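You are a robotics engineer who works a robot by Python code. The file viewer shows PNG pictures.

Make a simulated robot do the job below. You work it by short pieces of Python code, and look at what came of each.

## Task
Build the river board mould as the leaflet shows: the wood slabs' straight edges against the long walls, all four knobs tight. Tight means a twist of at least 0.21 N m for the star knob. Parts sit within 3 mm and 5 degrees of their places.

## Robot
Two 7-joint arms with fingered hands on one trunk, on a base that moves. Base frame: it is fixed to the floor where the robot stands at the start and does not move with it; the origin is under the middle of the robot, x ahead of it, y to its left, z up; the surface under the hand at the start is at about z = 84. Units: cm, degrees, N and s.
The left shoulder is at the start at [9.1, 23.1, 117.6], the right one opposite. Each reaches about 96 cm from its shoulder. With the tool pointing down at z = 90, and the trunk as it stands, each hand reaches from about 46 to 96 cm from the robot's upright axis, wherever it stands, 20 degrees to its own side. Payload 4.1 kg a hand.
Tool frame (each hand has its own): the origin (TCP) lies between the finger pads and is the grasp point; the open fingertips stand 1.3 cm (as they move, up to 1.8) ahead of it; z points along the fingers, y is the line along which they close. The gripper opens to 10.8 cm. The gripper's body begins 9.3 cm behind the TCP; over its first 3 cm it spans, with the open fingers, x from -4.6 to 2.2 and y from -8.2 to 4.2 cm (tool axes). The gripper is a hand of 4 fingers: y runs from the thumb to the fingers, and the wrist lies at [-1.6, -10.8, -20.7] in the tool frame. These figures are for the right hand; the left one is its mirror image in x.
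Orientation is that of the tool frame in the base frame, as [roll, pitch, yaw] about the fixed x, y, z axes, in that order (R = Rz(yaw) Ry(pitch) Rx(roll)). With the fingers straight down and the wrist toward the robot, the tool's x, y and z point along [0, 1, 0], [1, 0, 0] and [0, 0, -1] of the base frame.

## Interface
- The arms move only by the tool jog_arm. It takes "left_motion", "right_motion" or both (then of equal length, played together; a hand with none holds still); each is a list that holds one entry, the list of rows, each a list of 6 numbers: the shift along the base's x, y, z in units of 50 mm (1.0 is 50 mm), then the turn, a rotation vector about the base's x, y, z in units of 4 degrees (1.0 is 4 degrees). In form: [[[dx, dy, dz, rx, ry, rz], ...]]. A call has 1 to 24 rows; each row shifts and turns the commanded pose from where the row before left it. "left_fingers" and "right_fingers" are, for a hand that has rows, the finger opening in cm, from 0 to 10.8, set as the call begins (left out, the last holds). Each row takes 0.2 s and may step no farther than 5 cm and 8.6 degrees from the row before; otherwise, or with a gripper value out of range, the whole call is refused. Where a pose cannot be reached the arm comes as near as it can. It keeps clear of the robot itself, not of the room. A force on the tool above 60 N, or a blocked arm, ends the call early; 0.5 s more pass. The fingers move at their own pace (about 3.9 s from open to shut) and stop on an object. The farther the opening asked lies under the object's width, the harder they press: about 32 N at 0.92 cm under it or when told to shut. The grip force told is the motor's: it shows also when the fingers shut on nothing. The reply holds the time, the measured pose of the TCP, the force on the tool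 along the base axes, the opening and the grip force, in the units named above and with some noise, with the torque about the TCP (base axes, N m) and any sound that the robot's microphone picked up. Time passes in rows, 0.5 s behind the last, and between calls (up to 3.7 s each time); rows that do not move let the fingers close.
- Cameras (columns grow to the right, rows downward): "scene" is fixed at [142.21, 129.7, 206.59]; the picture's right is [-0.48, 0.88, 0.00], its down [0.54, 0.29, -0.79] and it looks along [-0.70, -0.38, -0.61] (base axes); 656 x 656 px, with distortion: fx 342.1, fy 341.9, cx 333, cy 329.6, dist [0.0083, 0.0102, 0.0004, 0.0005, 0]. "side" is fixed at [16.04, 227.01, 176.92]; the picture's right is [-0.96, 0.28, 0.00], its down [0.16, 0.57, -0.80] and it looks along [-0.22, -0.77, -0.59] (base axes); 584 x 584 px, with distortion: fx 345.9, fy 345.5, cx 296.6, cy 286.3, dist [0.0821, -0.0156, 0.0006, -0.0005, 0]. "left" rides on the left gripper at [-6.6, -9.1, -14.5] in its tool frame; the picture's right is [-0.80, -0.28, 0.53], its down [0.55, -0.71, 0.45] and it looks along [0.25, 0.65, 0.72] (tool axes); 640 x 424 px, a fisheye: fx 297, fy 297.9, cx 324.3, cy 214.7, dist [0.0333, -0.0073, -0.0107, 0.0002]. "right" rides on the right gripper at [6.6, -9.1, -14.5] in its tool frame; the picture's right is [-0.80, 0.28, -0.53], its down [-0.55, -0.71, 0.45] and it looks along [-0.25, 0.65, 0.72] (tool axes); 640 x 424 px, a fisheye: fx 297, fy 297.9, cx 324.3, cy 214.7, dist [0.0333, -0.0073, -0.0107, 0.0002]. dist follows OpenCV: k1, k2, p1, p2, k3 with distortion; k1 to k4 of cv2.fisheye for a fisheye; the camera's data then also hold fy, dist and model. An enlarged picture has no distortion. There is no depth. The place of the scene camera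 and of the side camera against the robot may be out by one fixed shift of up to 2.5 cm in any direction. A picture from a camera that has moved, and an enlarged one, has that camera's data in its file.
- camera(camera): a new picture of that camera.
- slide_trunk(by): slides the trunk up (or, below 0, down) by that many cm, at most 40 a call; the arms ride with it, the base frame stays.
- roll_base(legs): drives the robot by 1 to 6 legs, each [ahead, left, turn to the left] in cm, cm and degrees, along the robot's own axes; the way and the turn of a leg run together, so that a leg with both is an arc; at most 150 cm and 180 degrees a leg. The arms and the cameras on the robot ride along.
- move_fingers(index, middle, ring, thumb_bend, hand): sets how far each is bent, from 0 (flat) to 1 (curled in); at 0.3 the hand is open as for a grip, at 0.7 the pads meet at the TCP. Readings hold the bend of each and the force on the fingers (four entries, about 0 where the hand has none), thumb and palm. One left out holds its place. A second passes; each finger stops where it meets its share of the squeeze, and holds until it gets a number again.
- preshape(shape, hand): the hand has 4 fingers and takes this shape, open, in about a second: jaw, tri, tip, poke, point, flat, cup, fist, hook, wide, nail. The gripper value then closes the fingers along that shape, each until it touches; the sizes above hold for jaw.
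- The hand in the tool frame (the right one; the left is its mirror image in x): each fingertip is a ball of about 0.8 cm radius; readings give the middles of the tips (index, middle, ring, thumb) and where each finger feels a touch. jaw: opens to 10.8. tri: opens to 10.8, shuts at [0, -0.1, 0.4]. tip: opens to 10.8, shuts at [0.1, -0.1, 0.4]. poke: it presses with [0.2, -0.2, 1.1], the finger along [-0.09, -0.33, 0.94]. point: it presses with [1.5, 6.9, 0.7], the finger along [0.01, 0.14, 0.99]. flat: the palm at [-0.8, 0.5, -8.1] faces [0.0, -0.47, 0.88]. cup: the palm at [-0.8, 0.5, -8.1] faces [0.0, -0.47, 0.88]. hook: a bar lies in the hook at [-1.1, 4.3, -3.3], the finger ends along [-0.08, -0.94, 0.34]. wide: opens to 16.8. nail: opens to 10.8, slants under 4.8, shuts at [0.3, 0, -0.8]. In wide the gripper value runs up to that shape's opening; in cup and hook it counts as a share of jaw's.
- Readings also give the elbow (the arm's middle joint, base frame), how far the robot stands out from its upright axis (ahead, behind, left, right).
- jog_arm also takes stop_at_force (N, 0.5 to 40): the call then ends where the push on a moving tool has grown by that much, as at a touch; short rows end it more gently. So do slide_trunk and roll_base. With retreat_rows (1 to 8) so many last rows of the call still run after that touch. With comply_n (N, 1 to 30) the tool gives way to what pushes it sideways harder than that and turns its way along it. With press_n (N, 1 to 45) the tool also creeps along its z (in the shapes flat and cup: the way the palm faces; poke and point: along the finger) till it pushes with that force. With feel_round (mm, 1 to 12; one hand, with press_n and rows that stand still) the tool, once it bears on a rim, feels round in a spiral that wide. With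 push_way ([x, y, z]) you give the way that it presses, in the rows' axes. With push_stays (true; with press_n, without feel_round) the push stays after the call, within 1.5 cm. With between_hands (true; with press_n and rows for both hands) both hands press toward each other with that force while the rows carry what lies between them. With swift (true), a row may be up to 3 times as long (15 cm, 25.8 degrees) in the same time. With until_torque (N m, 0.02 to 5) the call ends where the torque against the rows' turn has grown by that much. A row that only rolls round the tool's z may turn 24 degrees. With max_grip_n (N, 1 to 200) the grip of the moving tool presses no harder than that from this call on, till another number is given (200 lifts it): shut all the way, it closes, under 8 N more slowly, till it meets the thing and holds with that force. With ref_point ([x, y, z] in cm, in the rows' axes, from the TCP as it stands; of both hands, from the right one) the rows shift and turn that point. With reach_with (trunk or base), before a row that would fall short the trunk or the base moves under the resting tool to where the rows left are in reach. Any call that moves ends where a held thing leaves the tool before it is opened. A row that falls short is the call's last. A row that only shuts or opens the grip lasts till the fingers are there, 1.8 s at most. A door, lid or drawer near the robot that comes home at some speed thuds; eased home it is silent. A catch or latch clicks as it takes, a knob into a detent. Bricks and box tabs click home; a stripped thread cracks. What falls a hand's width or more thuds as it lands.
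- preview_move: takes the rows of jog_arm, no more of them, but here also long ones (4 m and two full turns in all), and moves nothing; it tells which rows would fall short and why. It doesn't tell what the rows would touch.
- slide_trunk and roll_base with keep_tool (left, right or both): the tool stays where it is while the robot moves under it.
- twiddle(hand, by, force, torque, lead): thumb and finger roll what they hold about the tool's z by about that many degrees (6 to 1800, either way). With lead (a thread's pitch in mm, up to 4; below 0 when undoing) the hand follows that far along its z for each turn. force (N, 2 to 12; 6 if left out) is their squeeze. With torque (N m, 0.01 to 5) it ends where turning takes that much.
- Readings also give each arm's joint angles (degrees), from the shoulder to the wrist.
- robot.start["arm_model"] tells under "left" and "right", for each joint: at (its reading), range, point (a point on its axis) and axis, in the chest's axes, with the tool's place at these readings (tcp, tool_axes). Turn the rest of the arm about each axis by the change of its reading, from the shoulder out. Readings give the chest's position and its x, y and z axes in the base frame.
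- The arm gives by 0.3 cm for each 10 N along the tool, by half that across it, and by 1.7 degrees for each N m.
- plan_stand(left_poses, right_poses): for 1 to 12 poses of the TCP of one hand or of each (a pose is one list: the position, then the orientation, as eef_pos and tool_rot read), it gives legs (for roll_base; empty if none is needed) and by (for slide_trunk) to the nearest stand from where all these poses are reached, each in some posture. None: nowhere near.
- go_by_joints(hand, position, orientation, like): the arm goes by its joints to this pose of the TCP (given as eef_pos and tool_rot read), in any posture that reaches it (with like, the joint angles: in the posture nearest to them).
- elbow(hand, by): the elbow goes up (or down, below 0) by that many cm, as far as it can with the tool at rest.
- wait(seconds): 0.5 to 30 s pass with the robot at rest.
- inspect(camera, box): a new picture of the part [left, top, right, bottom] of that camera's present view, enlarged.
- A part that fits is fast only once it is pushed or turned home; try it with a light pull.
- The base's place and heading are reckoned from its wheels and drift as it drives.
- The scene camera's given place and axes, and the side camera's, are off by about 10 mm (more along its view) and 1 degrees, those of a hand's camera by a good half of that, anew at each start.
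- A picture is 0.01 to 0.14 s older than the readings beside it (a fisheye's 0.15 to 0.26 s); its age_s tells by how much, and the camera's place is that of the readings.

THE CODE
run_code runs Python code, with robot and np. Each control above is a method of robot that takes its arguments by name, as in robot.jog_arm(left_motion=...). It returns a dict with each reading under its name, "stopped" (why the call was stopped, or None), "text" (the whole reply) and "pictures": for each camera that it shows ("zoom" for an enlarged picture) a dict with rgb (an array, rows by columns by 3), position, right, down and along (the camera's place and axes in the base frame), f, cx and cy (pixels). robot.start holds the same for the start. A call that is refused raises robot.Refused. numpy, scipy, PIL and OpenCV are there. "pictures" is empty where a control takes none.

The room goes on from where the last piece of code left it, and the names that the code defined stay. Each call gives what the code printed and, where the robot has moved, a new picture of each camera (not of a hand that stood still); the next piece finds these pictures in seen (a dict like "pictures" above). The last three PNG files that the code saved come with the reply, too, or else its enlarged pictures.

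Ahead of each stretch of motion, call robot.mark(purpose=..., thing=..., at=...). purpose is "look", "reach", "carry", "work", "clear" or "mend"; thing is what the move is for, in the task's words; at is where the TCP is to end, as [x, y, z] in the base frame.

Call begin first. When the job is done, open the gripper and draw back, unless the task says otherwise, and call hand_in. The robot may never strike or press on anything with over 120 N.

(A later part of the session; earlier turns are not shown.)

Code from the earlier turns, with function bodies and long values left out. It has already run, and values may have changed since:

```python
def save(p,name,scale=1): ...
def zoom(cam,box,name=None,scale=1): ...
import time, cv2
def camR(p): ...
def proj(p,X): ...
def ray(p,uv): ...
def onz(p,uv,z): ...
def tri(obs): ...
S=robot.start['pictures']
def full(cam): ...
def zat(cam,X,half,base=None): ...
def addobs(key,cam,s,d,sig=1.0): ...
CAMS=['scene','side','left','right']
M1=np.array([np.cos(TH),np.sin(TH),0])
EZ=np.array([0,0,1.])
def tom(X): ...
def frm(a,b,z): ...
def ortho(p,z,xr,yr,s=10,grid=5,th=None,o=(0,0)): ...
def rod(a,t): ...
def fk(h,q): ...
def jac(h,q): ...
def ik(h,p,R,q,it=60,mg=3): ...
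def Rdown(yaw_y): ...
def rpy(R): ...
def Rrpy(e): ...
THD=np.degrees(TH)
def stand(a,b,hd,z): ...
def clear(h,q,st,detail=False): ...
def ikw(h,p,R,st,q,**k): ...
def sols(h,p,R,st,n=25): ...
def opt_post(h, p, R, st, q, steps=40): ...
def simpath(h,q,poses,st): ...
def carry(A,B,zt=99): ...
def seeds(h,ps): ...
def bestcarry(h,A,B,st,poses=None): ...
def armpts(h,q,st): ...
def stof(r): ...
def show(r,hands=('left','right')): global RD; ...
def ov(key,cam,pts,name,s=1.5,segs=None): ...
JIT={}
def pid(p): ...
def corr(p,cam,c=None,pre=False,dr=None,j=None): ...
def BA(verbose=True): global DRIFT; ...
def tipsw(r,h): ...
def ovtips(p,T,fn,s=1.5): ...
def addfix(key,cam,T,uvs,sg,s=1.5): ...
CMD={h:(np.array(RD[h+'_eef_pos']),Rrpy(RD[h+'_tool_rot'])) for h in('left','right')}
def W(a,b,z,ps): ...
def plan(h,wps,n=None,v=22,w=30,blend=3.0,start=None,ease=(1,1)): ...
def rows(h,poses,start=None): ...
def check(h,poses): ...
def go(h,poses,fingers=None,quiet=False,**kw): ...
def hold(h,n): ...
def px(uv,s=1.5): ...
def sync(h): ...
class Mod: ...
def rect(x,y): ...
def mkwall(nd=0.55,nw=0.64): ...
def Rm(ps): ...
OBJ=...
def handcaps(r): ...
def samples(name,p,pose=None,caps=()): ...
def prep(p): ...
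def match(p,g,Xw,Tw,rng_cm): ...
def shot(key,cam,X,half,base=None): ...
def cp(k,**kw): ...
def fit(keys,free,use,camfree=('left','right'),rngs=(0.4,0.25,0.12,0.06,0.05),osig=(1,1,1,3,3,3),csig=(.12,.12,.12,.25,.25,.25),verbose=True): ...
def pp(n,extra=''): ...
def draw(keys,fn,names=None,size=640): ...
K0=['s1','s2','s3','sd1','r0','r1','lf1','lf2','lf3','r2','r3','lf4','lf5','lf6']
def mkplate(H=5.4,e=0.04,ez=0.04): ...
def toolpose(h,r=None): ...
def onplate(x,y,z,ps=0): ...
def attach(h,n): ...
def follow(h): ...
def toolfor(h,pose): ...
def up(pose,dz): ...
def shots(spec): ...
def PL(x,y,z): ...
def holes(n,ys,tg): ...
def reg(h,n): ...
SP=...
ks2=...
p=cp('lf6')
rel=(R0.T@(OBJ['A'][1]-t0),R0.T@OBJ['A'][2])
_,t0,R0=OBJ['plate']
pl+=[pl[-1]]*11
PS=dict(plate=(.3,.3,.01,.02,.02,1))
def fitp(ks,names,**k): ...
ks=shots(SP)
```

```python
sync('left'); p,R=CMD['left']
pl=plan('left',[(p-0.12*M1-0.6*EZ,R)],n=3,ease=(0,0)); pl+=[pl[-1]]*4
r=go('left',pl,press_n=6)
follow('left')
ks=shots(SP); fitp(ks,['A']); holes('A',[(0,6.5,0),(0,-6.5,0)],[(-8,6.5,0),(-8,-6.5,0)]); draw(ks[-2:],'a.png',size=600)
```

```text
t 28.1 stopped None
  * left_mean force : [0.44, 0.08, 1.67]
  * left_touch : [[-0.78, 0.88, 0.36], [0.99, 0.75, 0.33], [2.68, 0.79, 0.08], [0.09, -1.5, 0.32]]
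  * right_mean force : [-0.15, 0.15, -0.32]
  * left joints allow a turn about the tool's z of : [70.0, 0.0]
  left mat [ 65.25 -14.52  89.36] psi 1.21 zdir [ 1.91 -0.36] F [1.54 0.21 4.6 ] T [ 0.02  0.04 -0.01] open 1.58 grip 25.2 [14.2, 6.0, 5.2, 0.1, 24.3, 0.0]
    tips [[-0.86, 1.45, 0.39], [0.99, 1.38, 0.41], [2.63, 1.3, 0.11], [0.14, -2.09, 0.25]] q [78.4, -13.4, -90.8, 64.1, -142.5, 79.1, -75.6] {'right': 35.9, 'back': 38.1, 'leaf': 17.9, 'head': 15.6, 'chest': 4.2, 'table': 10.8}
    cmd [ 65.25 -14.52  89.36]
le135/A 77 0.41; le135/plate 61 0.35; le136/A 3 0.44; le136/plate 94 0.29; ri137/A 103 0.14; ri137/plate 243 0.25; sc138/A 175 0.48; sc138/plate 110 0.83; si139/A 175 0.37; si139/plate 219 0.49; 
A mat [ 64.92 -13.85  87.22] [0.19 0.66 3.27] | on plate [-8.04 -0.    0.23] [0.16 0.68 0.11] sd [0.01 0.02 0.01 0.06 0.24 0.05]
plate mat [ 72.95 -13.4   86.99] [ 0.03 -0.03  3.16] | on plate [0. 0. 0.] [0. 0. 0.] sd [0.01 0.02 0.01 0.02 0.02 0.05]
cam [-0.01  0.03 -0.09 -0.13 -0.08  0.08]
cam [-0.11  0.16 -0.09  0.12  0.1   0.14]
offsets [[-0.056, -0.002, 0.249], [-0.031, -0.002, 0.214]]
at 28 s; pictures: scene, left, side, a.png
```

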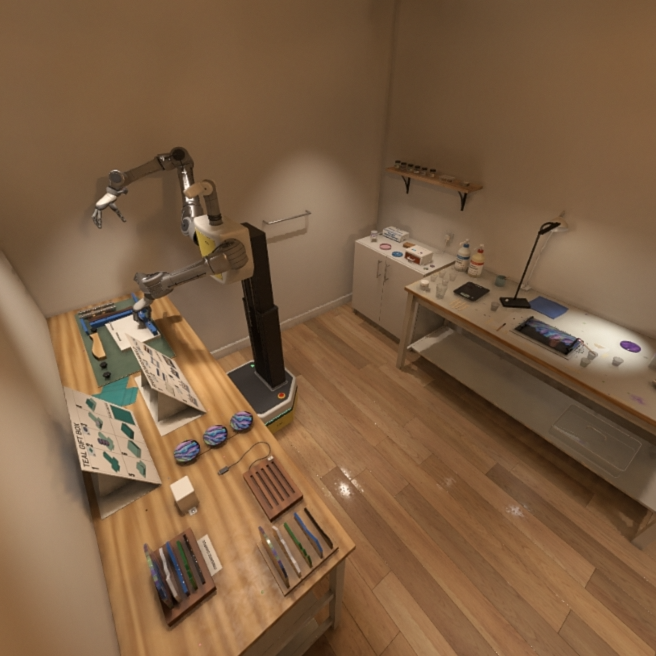

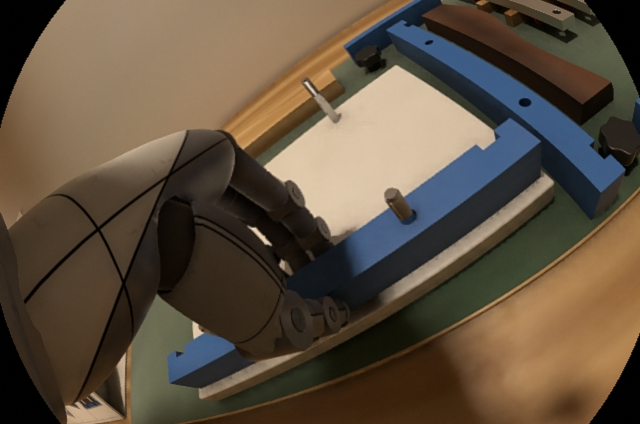

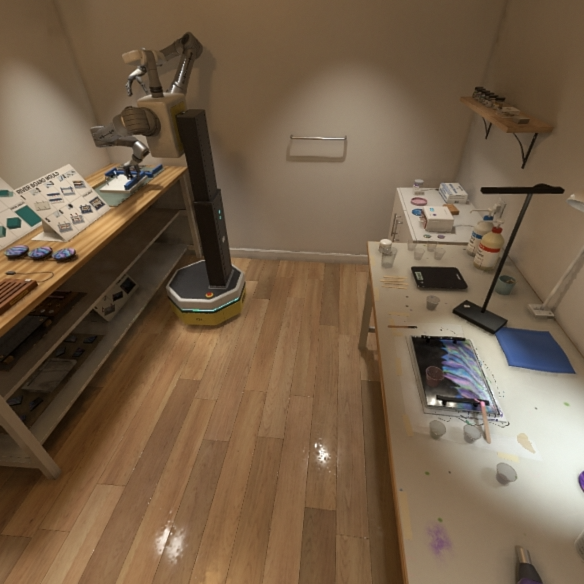

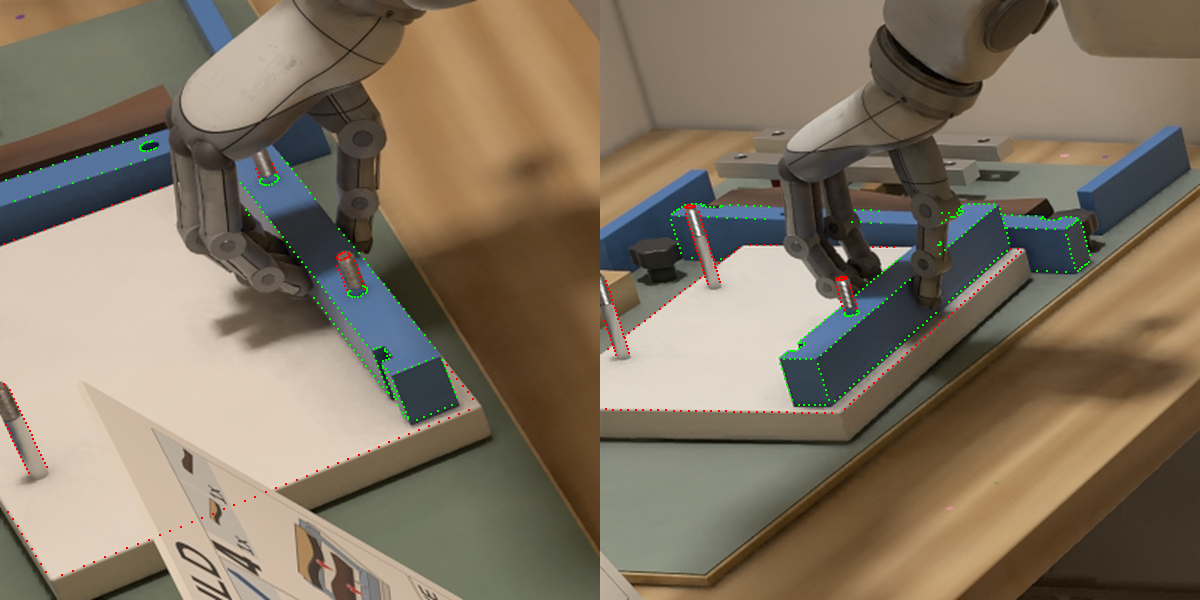

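```python
robot.mark(purpose='work',thing='first long wall',at=(CMD['left'][0]-0.25*EZ).round(1).tolist())
r=go('left',hold('left',6),press_n=14)
follow('left')
ks=shots(SP); fitp(ks,['A']); holes('A',[(0,6.5,0),(0,-6.5,0)],[(-8,6.5,0),(-8,-6.5,0)])
k2=shots([('side',PL(-8,10,1),10),('left',PL(-9,-7,0),60)]); draw(k2,'a.png',names=[],size=700)
```

```text
t 29.9 stopped None
  * left_mean force : [-0.23, 0.9, 10.2]
  * left_touch : [[-0.98, 0.92, 0.38], [1.01, 0.85, 0.31], [2.73, 0.77, -0.02], [0.14, -1.59, 0.23]]
  * right_mean force : [0.07, 0.12, 0.03]
  * left joints allow a turn about the tool's z of : [70.0, 0.0]
  left mat [ 65.39 -14.45  89.4 ] psi 1.31 zdir [ 1.91 -0.36] F [-0.69  0.36 12.9 ] T [0.1  0.06 0.02] open 1.72 grip 25.3 [14.3, 5.9, 5.0, 0.0, 25.5, 0.1]
    tips [[-0.82, 1.33, 0.4], [0.99, 1.28, 0.32], [2.63, 1.3, 0.11], [0.1, -2.07, 0.24]] q [78.3, -13.6, -90.9, 63.6, -142.5, 78.9, -75.7] {'right': 35.9, 'back': 38.1, 'leaf': 18.0, 'head': 15.6, 'chest': 4.1, 'table': 10.8}
    cmd [ 65.39 -14.45  89.4 ]
le140/A 76 0.32; le140/plate 62 0.37; le141/A 3 0.07; le141/plate 76 0.21; ri142/A 103 0.17; ri142/plate 244 0.26; sc143/A 174 0.44; sc143/plate 108 0.69; si144/A 176 0.44; si144/plate 220 0.42; 
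A mat [ 64.92 -13.83  87.21] [0.14 0.55 3.26] | on plate [-8.04 -0.01  0.22] [0.11 0.58 0.15] sd [0.01 0.02 0.01 0.06 0.24 0.05]
plate mat [ 72.95 -13.39  86.99] [ 0.03 -0.03  3.12] | on plate [0. 0. 0.] [0. 0. 0.] sd [0.01 0.02 0.01 0.02 0.02 0.05]
cam [-0.02  0.02 -0.1  -0.16 -0.11  0.11]
cam [ 0.06  0.16 -0.1   0.12 -0.02  0.07]
offsets [[-0.055, -0.009, 0.237], [-0.022, -0.009, 0.212]]
at 30 s; pictures: scene, side, a.png
```

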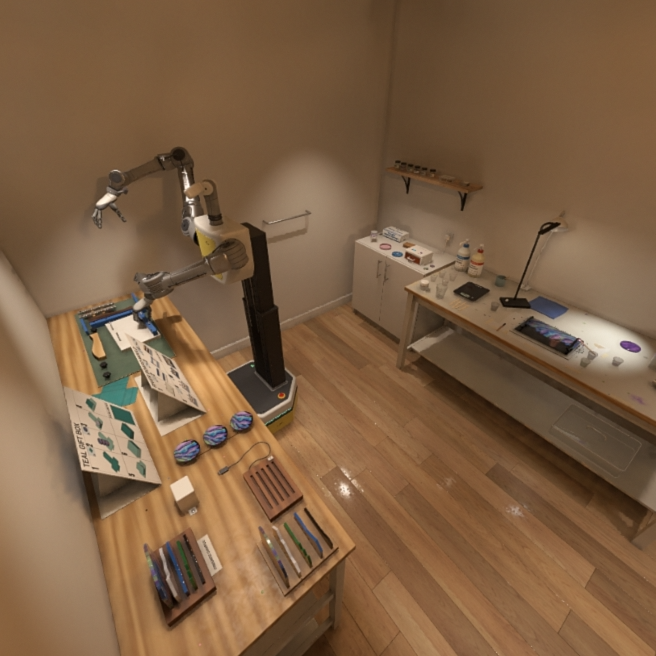

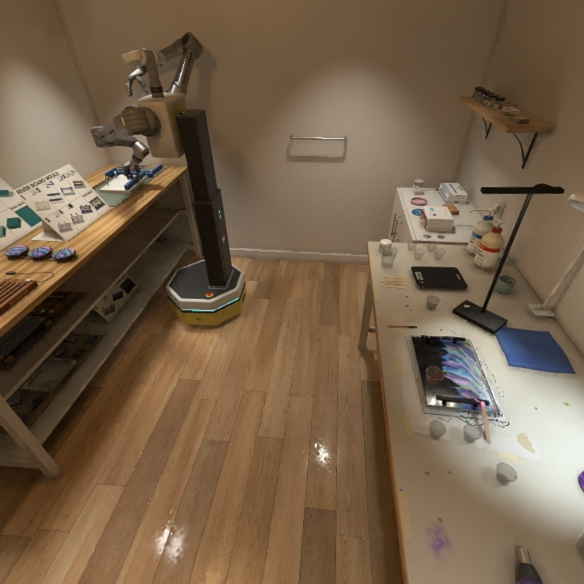

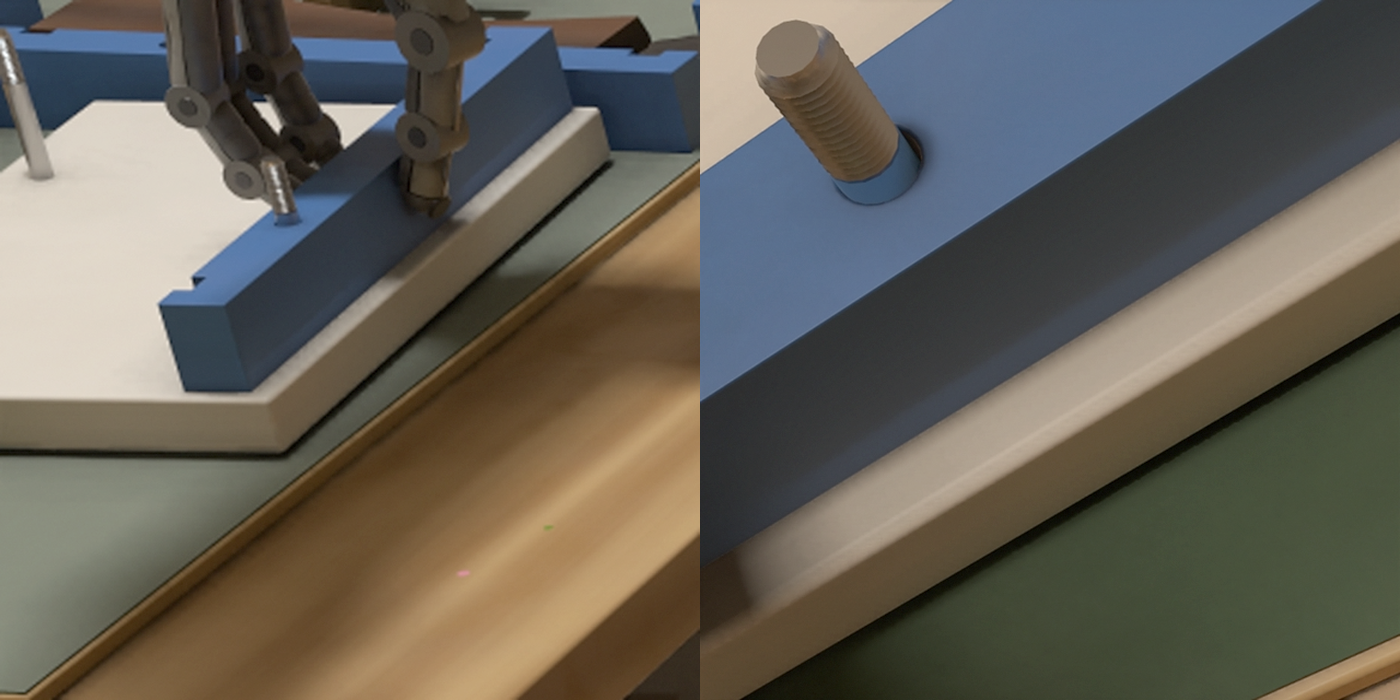

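```python
ZP=0.22
sync('left'); sync('right')
plL=plan('left',[up(CMD['left'],8.5),W(56,6,97,-20),W(53,18,95,-30)],v=20,blend=3); check('left',plL)
pp('B')
plR=plan('right',[W(75.7,-31.3,100,89.6),W(75.7,-31.3,91,89.6)],v=20,w=32); check('right',plR)
st=stof(RD)
for o in bestcarry('right',(75.7,-31.4,87.4,89.6),(80.9,-12.9,89.5,3),st)[:6]: print(np.round(o[:4],1),o[4].round(0),o[5].round(0))
q=RD['right_joint angles']
for p,R in plR:
    q,e=ikw('right',p,R,st,q,mg=0); print(q.round(0),round(e,2),round(clear('right',q,st),1))
```

```text
n 14 max step 4.25 cm 4.03 deg sim q [  82.   35. -109.  138. -160.   74.  -73.] clear 4.1 margin 4 err 0.01 dq 11 {'right': 74.1, 'back': 39.4, 'leaf': 13.3, 'head': 21.4, 'chest': 5.3, 'table': 16.7}
every row is in reach
left fingertips at the last pose, as now bent (base frame): [[55.9, -5.5, 93.9], [57.4, -4.3, 94.0], [58.7, -3.3, 94.2], [54.6, -2.1, 94.1]]
B mat [ 75.72 -31.5   84.91] [  0.01  -0.46 -90.43] | on plate [  1.78 -18.23  -2.06] [ -0.02  -0.5  -93.55] 
n 19 max step 4.02 cm 6.69 deg sim q [ 39.  65. -62.  55. -51.  69.  70.] clear 3.6 margin 1 err 0.02 dq 6 {'right': 7.6, 'back': 25.8, 'leaf': 49.3, 'head': 32.0, 'chest': 20.4, 'table': 12.7}
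every row is in reach
right fingertips at the last pose, as now bent (base frame): [[59.1, -52.0, 90.9], [60.9, -52.6, 90.9], [62.6, -53.3, 91.3], [55.8, -63.8, 91.1]]
[28.7  7.3 28.7 18.4] [ 30.  57. -33.  73. 102. -76. -85.] [ 23.  43. -43. 104.  18. -65.  53.]
[26.3  6.5 28.3 21.9] [ 34.  61. -44.  72. 110. -70. -87.] [ 28.  50. -53. 105.  20. -61.  62.]
[25.6  5.1 27.5 15.3] [ 26.  53. -23.  73.  94. -82. -84.] [ 18.  35. -33. 104.  16. -69.  42.]
[21.7  6.5 28.  26.4] [ 39.  64. -55.  72. 118. -65. -90.] [ 35.  55. -64. 105.  20. -57.  71.]
[14.6  7.  27.8 33.2] [ 45.  66. -67.  71. 126. -61. -94.] [ 42.  58. -76. 105.  19. -53.  80.]
[ 9.   1.8 19.1 12.9] [ 24.  47. -13.  73.  86. -89. -84.] [ 15.  26. -23. 103.  12. -73.  31.]
[ 31. 146. -54. 110. -25.  38. 149.] 0.01 6.6
[ 32. 144. -54. 110. -26.  37. 147.] 0.02 6.4
[ 33. 140. -55. 110. -28.  37. 143.] 0.0 5.9
[ 33. 134. -55. 109. -29.  37. 138.] 0.0 5.5
[ 34. 129. -56. 108. -30.  38. 132.] 0.0 5.1
[ 34. 123. -56. 106. -32.  39. 127.] 0.0 4.8
[ 34. 118. -56. 103. -33.  41. 122.] 0.0 4.7
[ 34. 112. -56. 100. -36.  44. 117.] 0.0 4.6
[ 34. 106. -55.  97. -38.  47. 112.] 0.0 3.9
[ 35. 100. -55.  92. -41.  51. 107.] 0.0 3.6
[ 36.  94. -56.  88. -43.  55. 102.] 0.0 3.7
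[ 37.  89. -57.  83. -45.  60.  96.] 0.0 4.2
[ 39.  83. -58.  77. -47.  64.  90.] 0.0 5.1
[ 41.  78. -59.  71. -49.  68.  84.] 0.0 6.4
[ 42.  73. -61.  65. -50.  71.  78.] 0.0 7.3
[ 41.  69. -62.  61. -51.  70.  74.] 0.0 7.5
[ 39.  66. -62.  57. -51.  69.  71.] 0.0 7.6
[ 39.  65. -62.  56. -51.  69.  70.] 0.01 7.6
[ 39.  65. -62.  55. -51.  69.  70.] 0.0 7.6
at 30 s; pictures: scene, side
```

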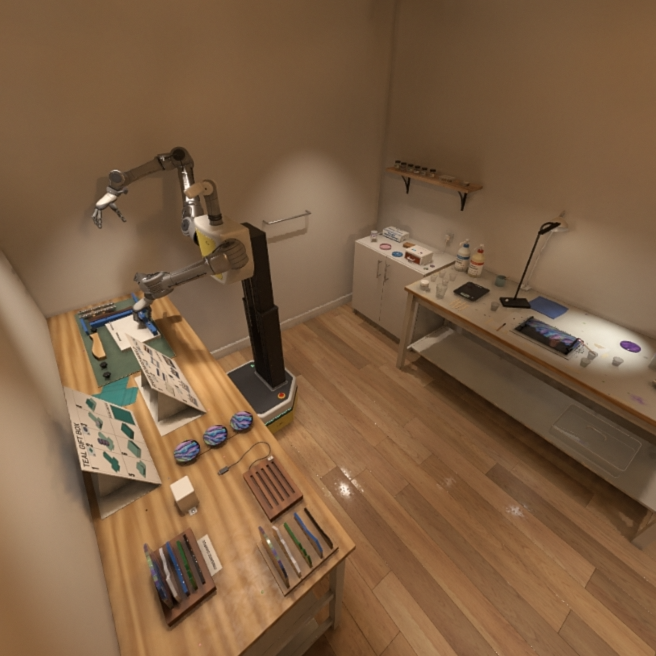

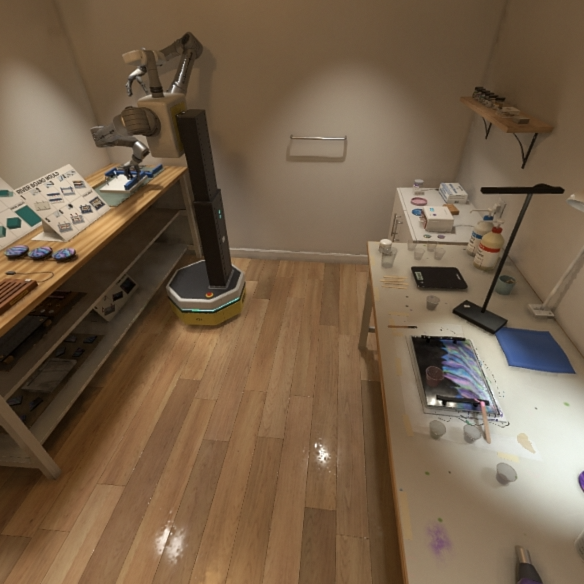

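```python
def trace(h,q,poses,st=None,every=1):
    st=st or stof(RD)
    for i,(p,R) in enumerate(poses):
        q,e=ikw(h,p,R,st,q,mg=0)
        if i%every==0 or i==len(poses)-1: print('  ',tom(p).round(0),q.round(0),round(e,2),round(clear(h,q,st),1))
    return q
plR=plan('right',[W(68,-31,121,35),W(75.7,-31.3,99,89.6),W(75.7,-31.3,91,89.6)],v=20,w=32,blend=6)
q1=trace('right',RD['right_joint angles'],plR,every=3)
plC=plan('right',[W(75.7,-31.3,97,89.6),W(80.9,-12.9,97,3),W(80.9,-12.9,89.5,3)],start=W(75.7,-31.3,87.3,89.6),v=16)
print(); q2=trace('right',q1,plC)
print(robot.preview_move(right_motion=[rows('right',plR[::-1][::2][::-1]+plC[::2])])['text'])
```

```text
[ 60. -40. 136.] [ 31. 146. -54. 110. -25.  38. 149.] 0.01 6.6
   [ 63. -37. 131.] [ 30. 137. -51. 112. -29.  34. 143.] 0.0 7.6
   [ 68. -32. 121.] [ 18. 115. -35. 107. -44.  38. 138.] 0.01 5.4
   [ 71. -31. 112.] [ 23.  91. -33.  93. -56.  55. 121.] 0.0 3.2
   [ 74. -31. 104.] [ 30.  75. -39.  75. -60.  71.  96.] 0.0 6.0
   [ 76. -31.  94.] [ 34.  63. -45.  57. -64.  76.  76.] 0.0 7.4
   [ 76. -31.  91.] [ 33.  61. -45.  54. -64.  76.  74.] 0.0 7.5

   [ 76. -31.  87.] [ 33.  57. -46.  48. -64.  75.  70.] 0.0 7.6
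   [ 76. -31.  88.] [ 33.  58. -46.  50. -64.  75.  71.] 0.01 7.6
   [ 76. -31.  91.] [ 33.  61. -45.  54. -64.  76.  74.] 0.0 7.5
   [ 76. -31.  94.] [ 34.  64. -44.  58. -64.  77.  77.] 0.0 7.4
   [ 76. -31.  97.] [ 34.  66. -44.  61. -63.  76.  81.] 0.0 7.8
   [ 76. -30.  97.] [ 33.  67. -43.  65. -63.  72.  88.] 0.0 8.7
   [ 77. -28.  97.] [ 32.  67. -42.  69. -64.  66.  95.] 0.0 8.4
   [ 77. -27.  97.] [ 31.  68. -42.  72. -66.  61. 103.] 0.0 8.1
   [ 77. -26.  97.] [ 30.  68. -43.  76. -68.  55. 112.] 0.0 7.9
   [ 78. -24.  97.] [ 31.  69. -44.  79. -71.  50. 121.] 0.01 7.7
   [ 78. -23.  97.] [ 32.  70. -46.  82. -76.  45. 132.] 0.01 7.7
   [ 78. -22.  97.] [ 33.  70. -48.  85. -82.  41. 144.] 0.01 7.7
   [ 79. -20.  97.] [ 36.  71. -51.  88. -90.  38. 159.] 0.01 7.8
   [ 79. -19.  97.] [  31.   66.  -40.   91. -104.   45.  172.] 0.02 8.7
   [ 80. -18.  97.] [  19.   46.  -10.   94. -125.   67.  172.] 0.0 10.7
   [ 80. -16.  97.] [  18.   34.    1.   97. -139.   77.  172.] 0.01 5.6
   [ 80. -15.  97.] [  18.   23.    9.  101. -151.   84.  171.] 0.01 2.3
   [ 81. -14.  97.] [  18.   15.   13.  103. -161.   87.  172.] 0.0 0.7
   [ 81. -13.  95.] [  18.   12.   14.  103. -164.   85.  172.] 0.59 0.0
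   [ 81. -13.  92.] [  16.   12.   13.  100. -164.   80.  172.] 0.67 -0.5
   [ 81. -13.  90.] [  15.   12.   12.   97. -164.   77.  172.] 0.62 -0.7
   [ 81. -13.  90.] [  14.   12.   12.   97. -164.   76.  172.] 0.6 -0.8
   [ 81. -13.  90.] [  14.   12.   12.   97. -164.   76.  172.] 0.6 -0.8
every row is in reach
right fingertips at the last pose, as now bent (base frame): [[75.5, -44.2, 89.3], [75.0, -46.0, 89.3], [74.4, -47.7, 89.7], [63.5, -41.6, 89.5]]
at 30 s; pictures: scene, side
```

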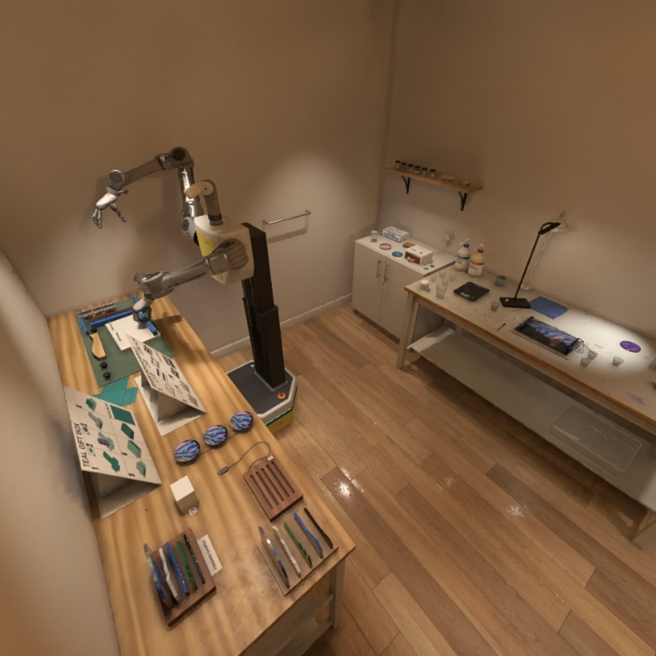

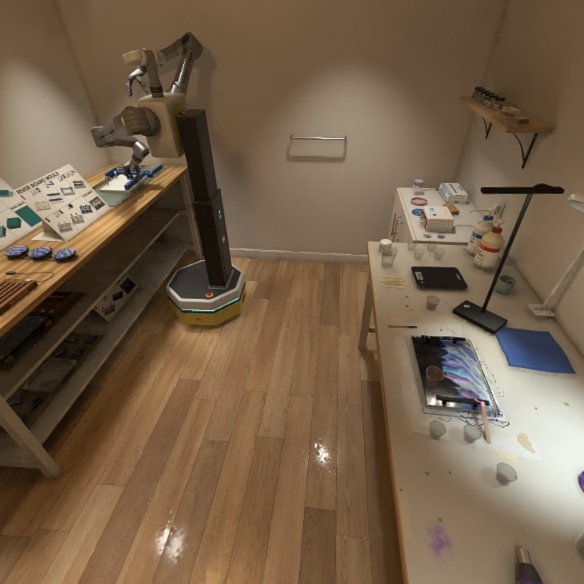

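```python
def jtrace(h,q0,q1,n=10):
    st=stof(RD); c,Rc=st
    for f in np.linspace(0,1,n+1):
        q=np.array(q0)*(1-f)+np.array(q1)*f; p,R,_,_=fk(h,q); p=c+Rc@p; R=Rc@R
        print('  ',tom(p).round(1),'z',tom(R[:,2]).round(2),'y',tom(R[:,1]).round(2),q.round(0),{k:round(float(v),1) for k,v in clear(h,q,st,True).items()})
for tgt,like in[(W(75.7,-31.3,93,89.6),[32,60,-35,78,102,-76,-85])]:
    qt,e=ikw('right',*tgt,stof(RD),like); print(qt,e)
    jtrace('right',RD['right_joint angles'],qt,12)
q2=trace('right',qt,plC,every=2)
```

```text
[ 30.5   62.98 -32.8   80.02 105.8  -76.6  -80.09] 0.0004806071278092759
   [ 59.7 -40.1 136.9] z [ 0.  0. -1.] y [1.   0.03 0.  ] [ 32. 147. -54. 111. -25.  38. 148.] {'right': 6.8, 'back': 43.3, 'leaf': 70.0, 'head': 22.1, 'chest': 16.2, 'table': 45.4}
   [ 66.6 -40.6 138.6] z [ 0.23 -0.02 -0.97] y [0.95 0.2  0.22] [ 32. 140. -53. 108. -14.  28. 129.] {'right': 5.8, 'back': 37.4, 'leaf': 69.9, 'head': 24.0, 'chest': 18.0, 'table': 44.7}
   [ 72.6 -42.4 140.4] z [ 0.43 -0.07 -0.9 ] y [0.87 0.29 0.39] [ 32. 133. -51. 106.  -3.  19. 110.] {'right': 5.3, 'back': 32.5, 'leaf': 70.5, 'head': 25.6, 'chest': 19.6, 'table': 43.9}
   [ 77.5 -45.6 141.2] z [ 0.56 -0.15 -0.81] y [0.81 0.32 0.5 ] [ 32. 126. -49. 103.   7.   9.  91.] {'right': 5.0, 'back': 28.5, 'leaf': 70.1, 'head': 27.0, 'chest': 20.9, 'table': 42.9}
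   [ 81.1 -49.7 140.2] z [ 0.61 -0.27 -0.75] y [0.79 0.31 0.53] [ 32. 119. -47. 100.  18.  -0.  72.] {'right': 5.0, 'back': 25.2, 'leaf': 69.5, 'head': 28.3, 'chest': 22.1, 'table': 41.9}
   [ 83.5 -53.8 137. ] z [ 0.58 -0.38 -0.72] y [0.82 0.29 0.5 ] [ 32. 112. -45.  98.  29. -10.  53.] {'right': 3.6, 'back': 22.7, 'leaf': 68.8, 'head': 29.5, 'chest': 22.9, 'table': 40.8}
   [ 84.7 -57.  131.6] z [ 0.47 -0.47 -0.74] y [0.88 0.27 0.39] [ 31. 105. -44.  95.  40. -19.  34.] {'right': 0.8, 'back': 20.9, 'leaf': 68.1, 'head': 30.4, 'chest': 23.4, 'table': 39.7}
   [ 84.8 -58.3 124.4] z [ 0.34 -0.51 -0.79] y [0.94 0.27 0.22] [ 31.  98. -42.  93.  51. -29.  15.] {'right': -0.2, 'back': 19.9, 'leaf': 67.2, 'head': 31.2, 'chest': 23.7, 'table': 38.4}
   [ 84.  -57.2 116.4] z [ 0.2  -0.51 -0.84] y [0.94 0.34 0.01] [ 31.  91. -40.  90.  62. -38.  -4.] {'right': 1.0, 'back': 19.7, 'leaf': 66.3, 'head': 31.9, 'chest': 23.7, 'table': 34.9}
   [ 82.5 -53.5 108.5] z [ 0.08 -0.46 -0.88] y [ 0.85  0.5  -0.18] [ 31.  84. -38.  88.  73. -48. -23.] {'right': 3.4, 'back': 20.6, 'leaf': 65.3, 'head': 32.4, 'chest': 23.3, 'table': 30.4}
   [ 80.5 -47.7 101.5] z [ 0.02 -0.37 -0.93] y [ 0.65  0.71 -0.27] [ 31.  77. -36.  85.  84. -57. -42.] {'right': 5.3, 'back': 22.3, 'leaf': 62.4, 'head': 32.7, 'chest': 22.7, 'table': 25.1}
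   [ 78.2 -40.   96.2] z [-0.   -0.22 -0.98] y [ 0.35  0.91 -0.21] [ 31.  70. -35.  83.  95. -67. -61.] {'right': 7.4, 'back': 24.9, 'leaf': 57.6, 'head': 32.9, 'chest': 21.8, 'table': 19.8}
   [ 75.7 -31.3  93. ] z [-0. -0. -1.] y [ 0.01  1.   -0.  ] [ 31.  63. -33.  80. 106. -77. -80.] {'right': 9.6, 'back': 25.8, 'leaf': 49.3, 'head': 33.0, 'chest': 20.6, 'table': 14.7}
   [ 76. -31.  87.] [ 30.  58. -35.  73. 103. -75. -85.] 0.01 9.1
   [ 76. -31.  91.] [ 30.  61. -33.  78. 105. -76. -82.] 0.0 10.2
   [ 76. -31.  97.] [ 31.  66. -31.  85. 107. -76. -75.] 0.0 8.6
   [ 77. -28.  97.] [ 28.  67. -32.  92. 103. -67. -60.] 0.0 7.9
   [ 77. -26.  97.] [ 27.  68. -33.  99.  94. -57. -41.] 0.0 7.6
   [ 78. -23.  97.] [ 26.  67. -36. 106.  80. -50. -18.] 0.01 7.7
   [ 79. -20.  97.] [ 24.  64. -37. 110.  62. -50.   6.] 0.0 8.6
   [ 80. -18.  97.] [ 24.  59. -37. 113.  45. -57.  26.] 0.0 10.6
   [ 80. -15.  97.] [ 24.  52. -37. 113.  32. -66.  41.] 0.0 13.3
   [ 81. -13.  95.] [ 25.  45. -39. 111.  23. -73.  51.] 0.0 10.5
   [ 81. -13.  90.] [ 22.  42. -41. 105.  18. -67.  51.] 0.0 8.5
   [ 81. -13.  90.] [ 22.  42. -41. 104.  18. -66.  51.] 0.0 8.3
at 30 s; pictures: none, as the robot has not moved
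```

```python
def WT(a,b,z,ps,tilt=0,side=0):
    R=Rdown(ps+THD); return (frm(a,b,z),R@rod(np.array([1.,0,0]),np.radians(-tilt))@rod(np.array([0,1.,0]),np.radians(side)))
st=stof(RD); res=[]; t0=time.time()
for z1,ps1,ti,b1 in [(z1,ps1,ti,b1) for z1 in(125,115,106) for ps1 in(-30,-15,0) for ti in(0,15,30) for b1 in(-32,-25)]:
    pl=plan('right',[WT(72,b1,z1,ps1,ti),W(76,-26,103,25),W(75.7,-31.3,96,89.6),W(75.7,-31.3,91,89.6)],v=20,w=32,blend=4)
    q,cl,mg,em,dq=simpath('right',RD['right_joint angles'],pl,st)
    if q[5]<0 and em<0.2: print((z1,ps1,ti,b1),len(pl),q.round(0),round(cl,1),round(dq))
print(time.time()-t0)
```

```text
(115, 0, 30, -32) 27 [ 51.  70. -73.  76. 131. -59. -93.] 3.1 23
(106, 0, 30, -32) 29 [ 57.  70. -84.  74. 138. -57. -96.] 2.7 39
0.8926846981048584
at 30 s; pictures: none, as the robot has not moved
```

```python
def jmin(h,q0,q1,n=20):
    st=stof(RD); c,Rc=st; D=[];T=[]
    for f in np.linspace(0,1,n+1):
        q=np.array(q0)*(1-f)+np.array(q1)*f; D.append(clear(h,q,st,True)); T.append(tom(c+Rc@fk(h,q)[0]))
    T=np.array(T); d=T[-1]-T[0]; s=np.clip((T-T[0])@d/(d@d),0,1); dev=np.linalg.norm(T-T[0]-s[:,None]*d,axis=1).max()
    return {k:round(float(min(x[k] for x in D)),1) for k in D[0]},T.min(0).round(1),T.max(0).round(1),round(dev,1)
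for tg in[(75.7,-31.3,100,89.6),(76,-25,102,60),(76,-22,104,45),(74,-25,106,30),(76,-28,106,20),(76,-20,104,20)]:
    so=opt_post('right',*W(*tg),st,[30,65,-35,95,50+tg[3]*.6,-55,50-tg[3]*1.4])
    so=[x for x in so if x[1]>4 and x[0][5]<0]
    for x in so[::max(1,len(so)//5)]: print(tg,x[0].round(0),jmin('right',RD['right_joint angles'],x[0]))
```

```text
(75.7, -31.3, 100, 89.6) [  87.   73. -121.   78.  163.  -54. -107.] ({'right': -5.7, 'back': 24.7, 'leaf': 49.3, 'head': 22.1, 'chest': 16.2, 'table': 21.7}, array([ 59.7, -62.2,  99.1]), array([ 77.2, -31.3, 139. ]), np.float64(27.9))
(75.7, -31.3, 100, 89.6) [ 71.  78. -94.  82. 144. -58. -93.] ({'right': -4.2, 'back': 24.6, 'leaf': 49.3, 'head': 22.1, 'chest': 16.2, 'table': 21.7}, array([ 59.7, -61.3, 100. ]), array([ 78.8, -31.3, 140.2]), np.float64(27.7))
(75.7, -31.3, 100, 89.6) [ 52.  78. -65.  85. 128. -65. -84.] ({'right': -2.1, 'back': 23.0, 'leaf': 49.3, 'head': 22.1, 'chest': 16.2, 'table': 21.7}, array([ 59.7, -59.6, 100. ]), array([ 80.9, -31.3, 141.2]), np.float64(27.5))
(75.7, -31.3, 100, 89.6) [ 35.  71. -36.  86. 113. -76. -76.] ({'right': 0.8, 'back': 20.8, 'leaf': 49.3, 'head': 22.1, 'chest': 16.2, 'table': 21.7}, array([ 59.7, -57. , 100. ]), array([ 83.7, -31.3, 142.2]), np.float64(27.6))
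(75.7, -31.3, 100, 89.6) [ 26.  57. -10.  86.  96. -93. -71.] ({'right': 3.3, 'back': 18.4, 'leaf': 49.3, 'head': 22.1, 'chest': 16.2, 'table': 17.5}, array([ 59.7, -54.6, 100. ]), array([ 86.6, -31.3, 143.8]), np.float64(28.7))
(75.7, -31.3, 100, 89.6) [  26.   39.   11.   86.   76. -114.  -73.] ({'right': 3.6, 'back': 17.1, 'leaf': 49.3, 'head': 22.1, 'chest': 15.9, 'table': 10.3}, array([ 59.7, -53.8, 100. ]), array([ 88.5, -31.3, 147.3]), np.float64(31.0))
(76, -25, 102, 60) [ 100.   75. -133.   99.  163.  -22.  -77.] ({'right': -0.4, 'back': 22.7, 'leaf': 43.9, 'head': 22.1, 'chest': 16.2, 'table': 23.5}, array([ 59.7, -48.6, 101.9]), array([ 81.5, -25. , 137.7]), np.float64(19.6))
(76, -25, 102, 60) [  83.   83. -108.  106.  128.  -25.  -49.] ({'right': 2.4, 'back': 22.7, 'leaf': 43.9, 'head': 22.1, 'chest': 16.2, 'table': 23.7}, array([ 59.7, -46.1, 102. ]), array([ 81.4, -25. , 137.6]), np.float64(18.0))
(76, -25, 102, 60) [ 53.  84. -70. 108. 108. -37. -36.] ({'right': 3.9, 'back': 22.4, 'leaf': 43.9, 'head': 22.1, 'chest': 16.2, 'table': 23.7}, array([ 59.7, -44.7, 102. ]), array([ 82., -25., 138.]), np.float64(18.6))
(76, -25, 102, 60) [ 26.  73. -30. 108.  93. -57. -31.] ({'right': 3.4, 'back': 20.4, 'leaf': 43.9, 'head': 22.1, 'chest': 16.2, 'table': 23.7}, array([ 59.7, -42.1, 102. ]), array([ 84.6, -25. , 138.2]), np.float64(20.5))
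(76, -25, 102, 60) [ 17.  46.   1. 107.  75. -88. -34.] ({'right': 3.4, 'back': 17.5, 'leaf': 43.9, 'head': 22.1, 'chest': 16.2, 'table': 10.6}, array([ 59.7, -40.4, 102. ]), array([ 88.3, -25. , 139.7]), np.float64(24.7))
(76, -22, 104, 45) [ 100.   81. -141.  115.   47.   -0.   44.] ({'right': 3.6, 'back': 26.4, 'leaf': 41.5, 'head': 22.1, 'chest': 16.2, 'table': 25.7}, array([ 59.7, -40.2, 104. ]), array([ 76.5, -22. , 136.9]), np.float64(4.9))
(76, -22, 104, 45) [  91.   84. -124.  118.   74.  -11.   16.] ({'right': 4.2, 'back': 24.9, 'leaf': 41.5, 'head': 22.1, 'chest': 16.2, 'table': 25.7}, array([ 59.7, -40.1, 104. ]), array([ 78.7, -22. , 136.9]), np.float64(9.2))
(76, -22, 104, 45) [ 65.  87. -89. 118.  79. -25.   7.] ({'right': 4.1, 'back': 24.0, 'leaf': 41.5, 'head': 22.1, 'chest': 16.2, 'table': 25.7}, array([ 59.7, -40.1, 104. ]), array([ 80. , -22. , 136.9]), np.float64(12.6))
(76, -22, 104, 45) [ 38.  82. -53. 118.  78. -40.   2.] ({'right': 3.6, 'back': 22.7, 'leaf': 41.5, 'head': 22.1, 'chest': 16.2, 'table': 25.7}, array([ 59.7, -40.1, 104. ]), array([ 81.8, -22. , 136.9]), np.float64(15.3))
(76, -22, 104, 45) [ 19.  66. -21. 117.  73. -62.  -5.] ({'right': 3.3, 'back': 20.5, 'leaf': 41.5, 'head': 22.1, 'chest': 16.2, 'table': 20.3}, array([ 59.7, -40.1, 104. ]), array([ 84.8, -22. , 136.9]), np.float64(18.8))
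(76, -22, 104, 45) [ 17.  40.   2. 116.  61. -91. -16.] ({'right': 3.3, 'back': 18.1, 'leaf': 41.5, 'head': 22.1, 'chest': 16.2, 'table': 7.6}, array([ 59.7, -40.1, 104. ]), array([ 88.1, -22. , 138.1]), np.float64(23.5))
(74, -25, 106, 30) [ 103.   88. -146.  116.   12.   -5.   85.] ({'right': 3.3, 'back': 28.6, 'leaf': 45.1, 'head': 22.1, 'chest': 16.2, 'table': 27.7}, array([ 59.7, -40.9, 106. ]), array([ 74. , -24.9, 136.9]), np.float64(4.4))
(74, -25, 106, 30) [  92.   91. -129.  122.   40.  -14.   56.] ({'right': 4.2, 'back': 28.1, 'leaf': 45.1, 'head': 22.1, 'chest': 16.2, 'table': 27.7}, array([ 59.7, -40.1, 106. ]), array([ 75.2, -25. , 136.9]), np.float64(6.0))
(74, -25, 106, 30) [ 67.  94. -96. 124.  55. -24.  39.] ({'right': 4.1, 'back': 27.2, 'leaf': 45.1, 'head': 22.1, 'chest': 16.2, 'table': 27.7}, array([ 59.7, -40.1, 106. ]), array([ 76.6, -25. , 136.9]), np.float64(9.1))
(74, -25, 106, 30) [ 40.  91. -61. 124.  62. -34.  29.] ({'right': 3.6, 'back': 26.0, 'leaf': 45.1, 'head': 22.1, 'chest': 16.2, 'table': 27.7}, array([ 59.7, -40.1, 106. ]), array([ 78.4, -25. , 136.9]), np.float64(11.9))
(74, -25, 106, 30) [ 11.  58.  -6. 123.  61. -74.   8.] ({'right': 3.1, 'back': 21.3, 'leaf': 45.1, 'head': 22.1, 'chest': 16.2, 'table': 15.1}, array([ 59.7, -40.1, 106. ]), array([ 84.5, -25. , 136.9]), np.float64(19.7))
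(74, -25, 106, 30) [  16.   31.   12.  122.   48. -101.   -9.] ({'right': 3.3, 'back': 19.3, 'leaf': 45.1, 'head': 22.1, 'chest': 13.9, 'table': 4.1}, array([ 59.7, -40.1, 106. ]), array([ 87.7, -25. , 139.2]), np.float64(25.3))
(76, -28, 106, 20) [ 103.   87. -146.  113.   13.   -9.   93.] ({'right': 3.0, 'back': 26.7, 'leaf': 48.5, 'head': 22.1, 'chest': 16.2, 'table': 27.7}, array([ 59.7, -41.3, 106. ]), array([ 76. , -27.8, 136.9]), np.float64(4.3))
(76, -28, 106, 20) [  89.   92. -125.  118.   38.  -18.   65.] ({'right': 4.2, 'back': 26.5, 'leaf': 48.5, 'head': 22.1, 'chest': 16.2, 'table': 27.7}, array([ 59.7, -40.4, 106. ]), array([ 76.7, -28. , 136.9]), np.float64(6.2))
(76, -28, 106, 20) [ 63.  93. -91. 120.  51. -27.  49.] ({'right': 4.1, 'back': 25.9, 'leaf': 48.5, 'head': 22.1, 'chest': 16.2, 'table': 27.7}, array([ 59.7, -40.1, 106. ]), array([ 77.9, -28. , 136.9]), np.float64(9.3))
(76, -28, 106, 20) [ 18.  79. -28. 120.  60. -52.  28.] ({'right': 3.1, 'back': 22.8, 'leaf': 48.5, 'head': 22.1, 'chest': 16.2, 'table': 27.5}, array([ 59.7, -40.1, 106. ]), array([ 82.2, -28. , 136.9]), np.float64(15.5))
(76, -28, 106, 20) [ 12.  54.  -3. 119.  54. -78.  12.] ({'right': 3.2, 'back': 20.1, 'leaf': 48.5, 'head': 22.1, 'chest': 16.2, 'table': 13.1}, array([ 59.7, -40.1, 106. ]), array([ 86. , -28. , 136.9]), np.float64(20.7))
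(76, -20, 104, 20) [ 101.   78. -145.  116.   -0.  -17.  112.] ({'right': 3.7, 'back': 26.7, 'leaf': 40.5, 'head': 22.1, 'chest': 16.2, 'table': 25.7}, array([ 59.7, -40.8, 104. ]), array([ 76. , -20. , 136.9]), np.float64(5.4))
(76, -20, 104, 20) [  78.   85. -112.  123.   28.  -29.   76.] ({'right': 4.1, 'back': 26.0, 'leaf': 40.5, 'head': 22.1, 'chest': 16.2, 'table': 25.7}, array([ 59.7, -40.1, 104. ]), array([ 77.5, -20. , 136.9]), np.float64(7.5))
(76, -20, 104, 20) [ 44.  83. -67. 125.  43. -43.  54.] ({'right': 3.7, 'back': 24.5, 'leaf': 40.5, 'head': 22.1, 'chest': 16.2, 'table': 25.7}, array([ 59.7, -40.1, 104. ]), array([ 79.7, -20. , 136.9]), np.float64(11.3))
(76, -20, 104, 20) [ 18.  62. -25. 124.  47. -68.  31.] ({'right': 3.2, 'back': 21.7, 'leaf': 40.5, 'head': 22.1, 'chest': 16.2, 'table': 17.8}, array([ 59.7, -40.1, 104. ]), array([ 83.6, -20. , 136.9]), np.float64(16.2))
(76, -20, 104, 20) [  75.  -20.   90.  110.  -33. -101.  -84.] ({'right': -1.9, 'back': 25.4, 'leaf': 21.0, 'head': 16.5, 'chest': 4.5, 'table': 22.1}, array([ 59.4, -60.8, 104. ]), array([ 78. , -18.9, 185.7]), np.float64(49.7))
(76, -20, 104, 20) [ 103.   -6.  131.  107.  -52.  -79. -109.] ({'right': -14.1, 'back': 26.7, 'leaf': 30.6, 'head': 10.3, 'chest': 6.9, 'table': 25.7}, array([ 25.6, -73.4, 104. ]), array([ 76. , -16.2, 195.6]), np.float64(64.3))
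at 30 s; pictures: none, as the robot has not moved
```

```python
sync('left')
robot.mark(purpose='clear',thing='first long wall',at=frm(54,17,95).round(1).tolist())
s=up(CMD['left'],0.3)
pl=[s]*3+plan('left',[up(CMD['left'],8.5),W(57,5,97,-18),W(54,17,95,-28)],v=20,blend=3,start=s)
r=go('left',pl,fingers=4.5)
def gj(h,pose,like):
    q,e=ikw(h,*pose,stof(RD),like); print('like',q.round(0),round(e,2),jmin(h,RD[h+'_joint angles'],q))
    r=robot.go_by_joints(hand=h,position=pose[0].round(2).tolist(),orientation=rpy(pose[1]).round(2).tolist(),like=q.round(1).tolist()); show(r,(h,)); CMD[h]=pose
    return r
robot.mark(purpose='reach',thing='second long wall',at=frm(75.7,-31.3,87.2).round(1).tolist())
r=gj('right',W(76,-26,104,35),[48,88,-68,120,65,-32,22])
```

```text
t 33.6 stopped None
  * left joints allow a turn about the tool's z of : [140.0, -350.0]
  left mat [53.87 16.95 94.3 ] psi -28.10 zdir [-0.1 -0.4] F [-1.01  0.34  0.5 ] T [-0.03  0.01  0.  ] open 4.39 grip 0.0 [0.1, 0.1, 0.0, 0.1, 0.0, 0.0]
    tips [[-0.95, 3.01, 0.45], [1.01, 3.02, 0.37], [2.67, 3.1, 0.05], [0.32, -3.09, 0.26]] q [78.6, 35.0, -105.2, 136.1, -158.7, 75.8, -75.7] {'right': 72.9, 'back': 39.8, 'leaf': 12.9, 'head': 22.3, 'chest': 5.6, 'table': 16.3}
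    cmd [54. 17. 95.]
like [ 47.  89. -70. 118.  71. -30.  16.] 0.01 ({'right': 3.9, 'back': 24.3, 'leaf': 45.9, 'head': 22.2, 'chest': 16.3, 'table': 25.7}, array([ 59.7, -40.3, 104. ]), array([ 79.8, -26. , 136.9]), np.float64(12.7))
t 37.6 stopped None
  right mat [ 76.01 -26.02 104.05] psi 34.90 zdir [0.25 0.17] F [ 0.72 -0.68  0.6 ] T [-0.    0.03  0.01] open 10.8 grip 0.0 [0.1, 0.0, 0.0, 0.0, 0.0, 0.1]
    tips [[0.95, 6.14, 0.33], [-1.01, 6.22, 0.36], [-2.78, 6.25, -0.03], [-0.7, -6.08, 0.17]] q [45.4, 89.8, -67.6, 119.1, 70.4, -29.8, 17.0] {'right': 4.7, 'back': 27.0, 'leaf': 45.7, 'head': 31.3, 'chest': 23.2, 'table': 26.2}
at 38 s; pictures: scene, right, left, side
```

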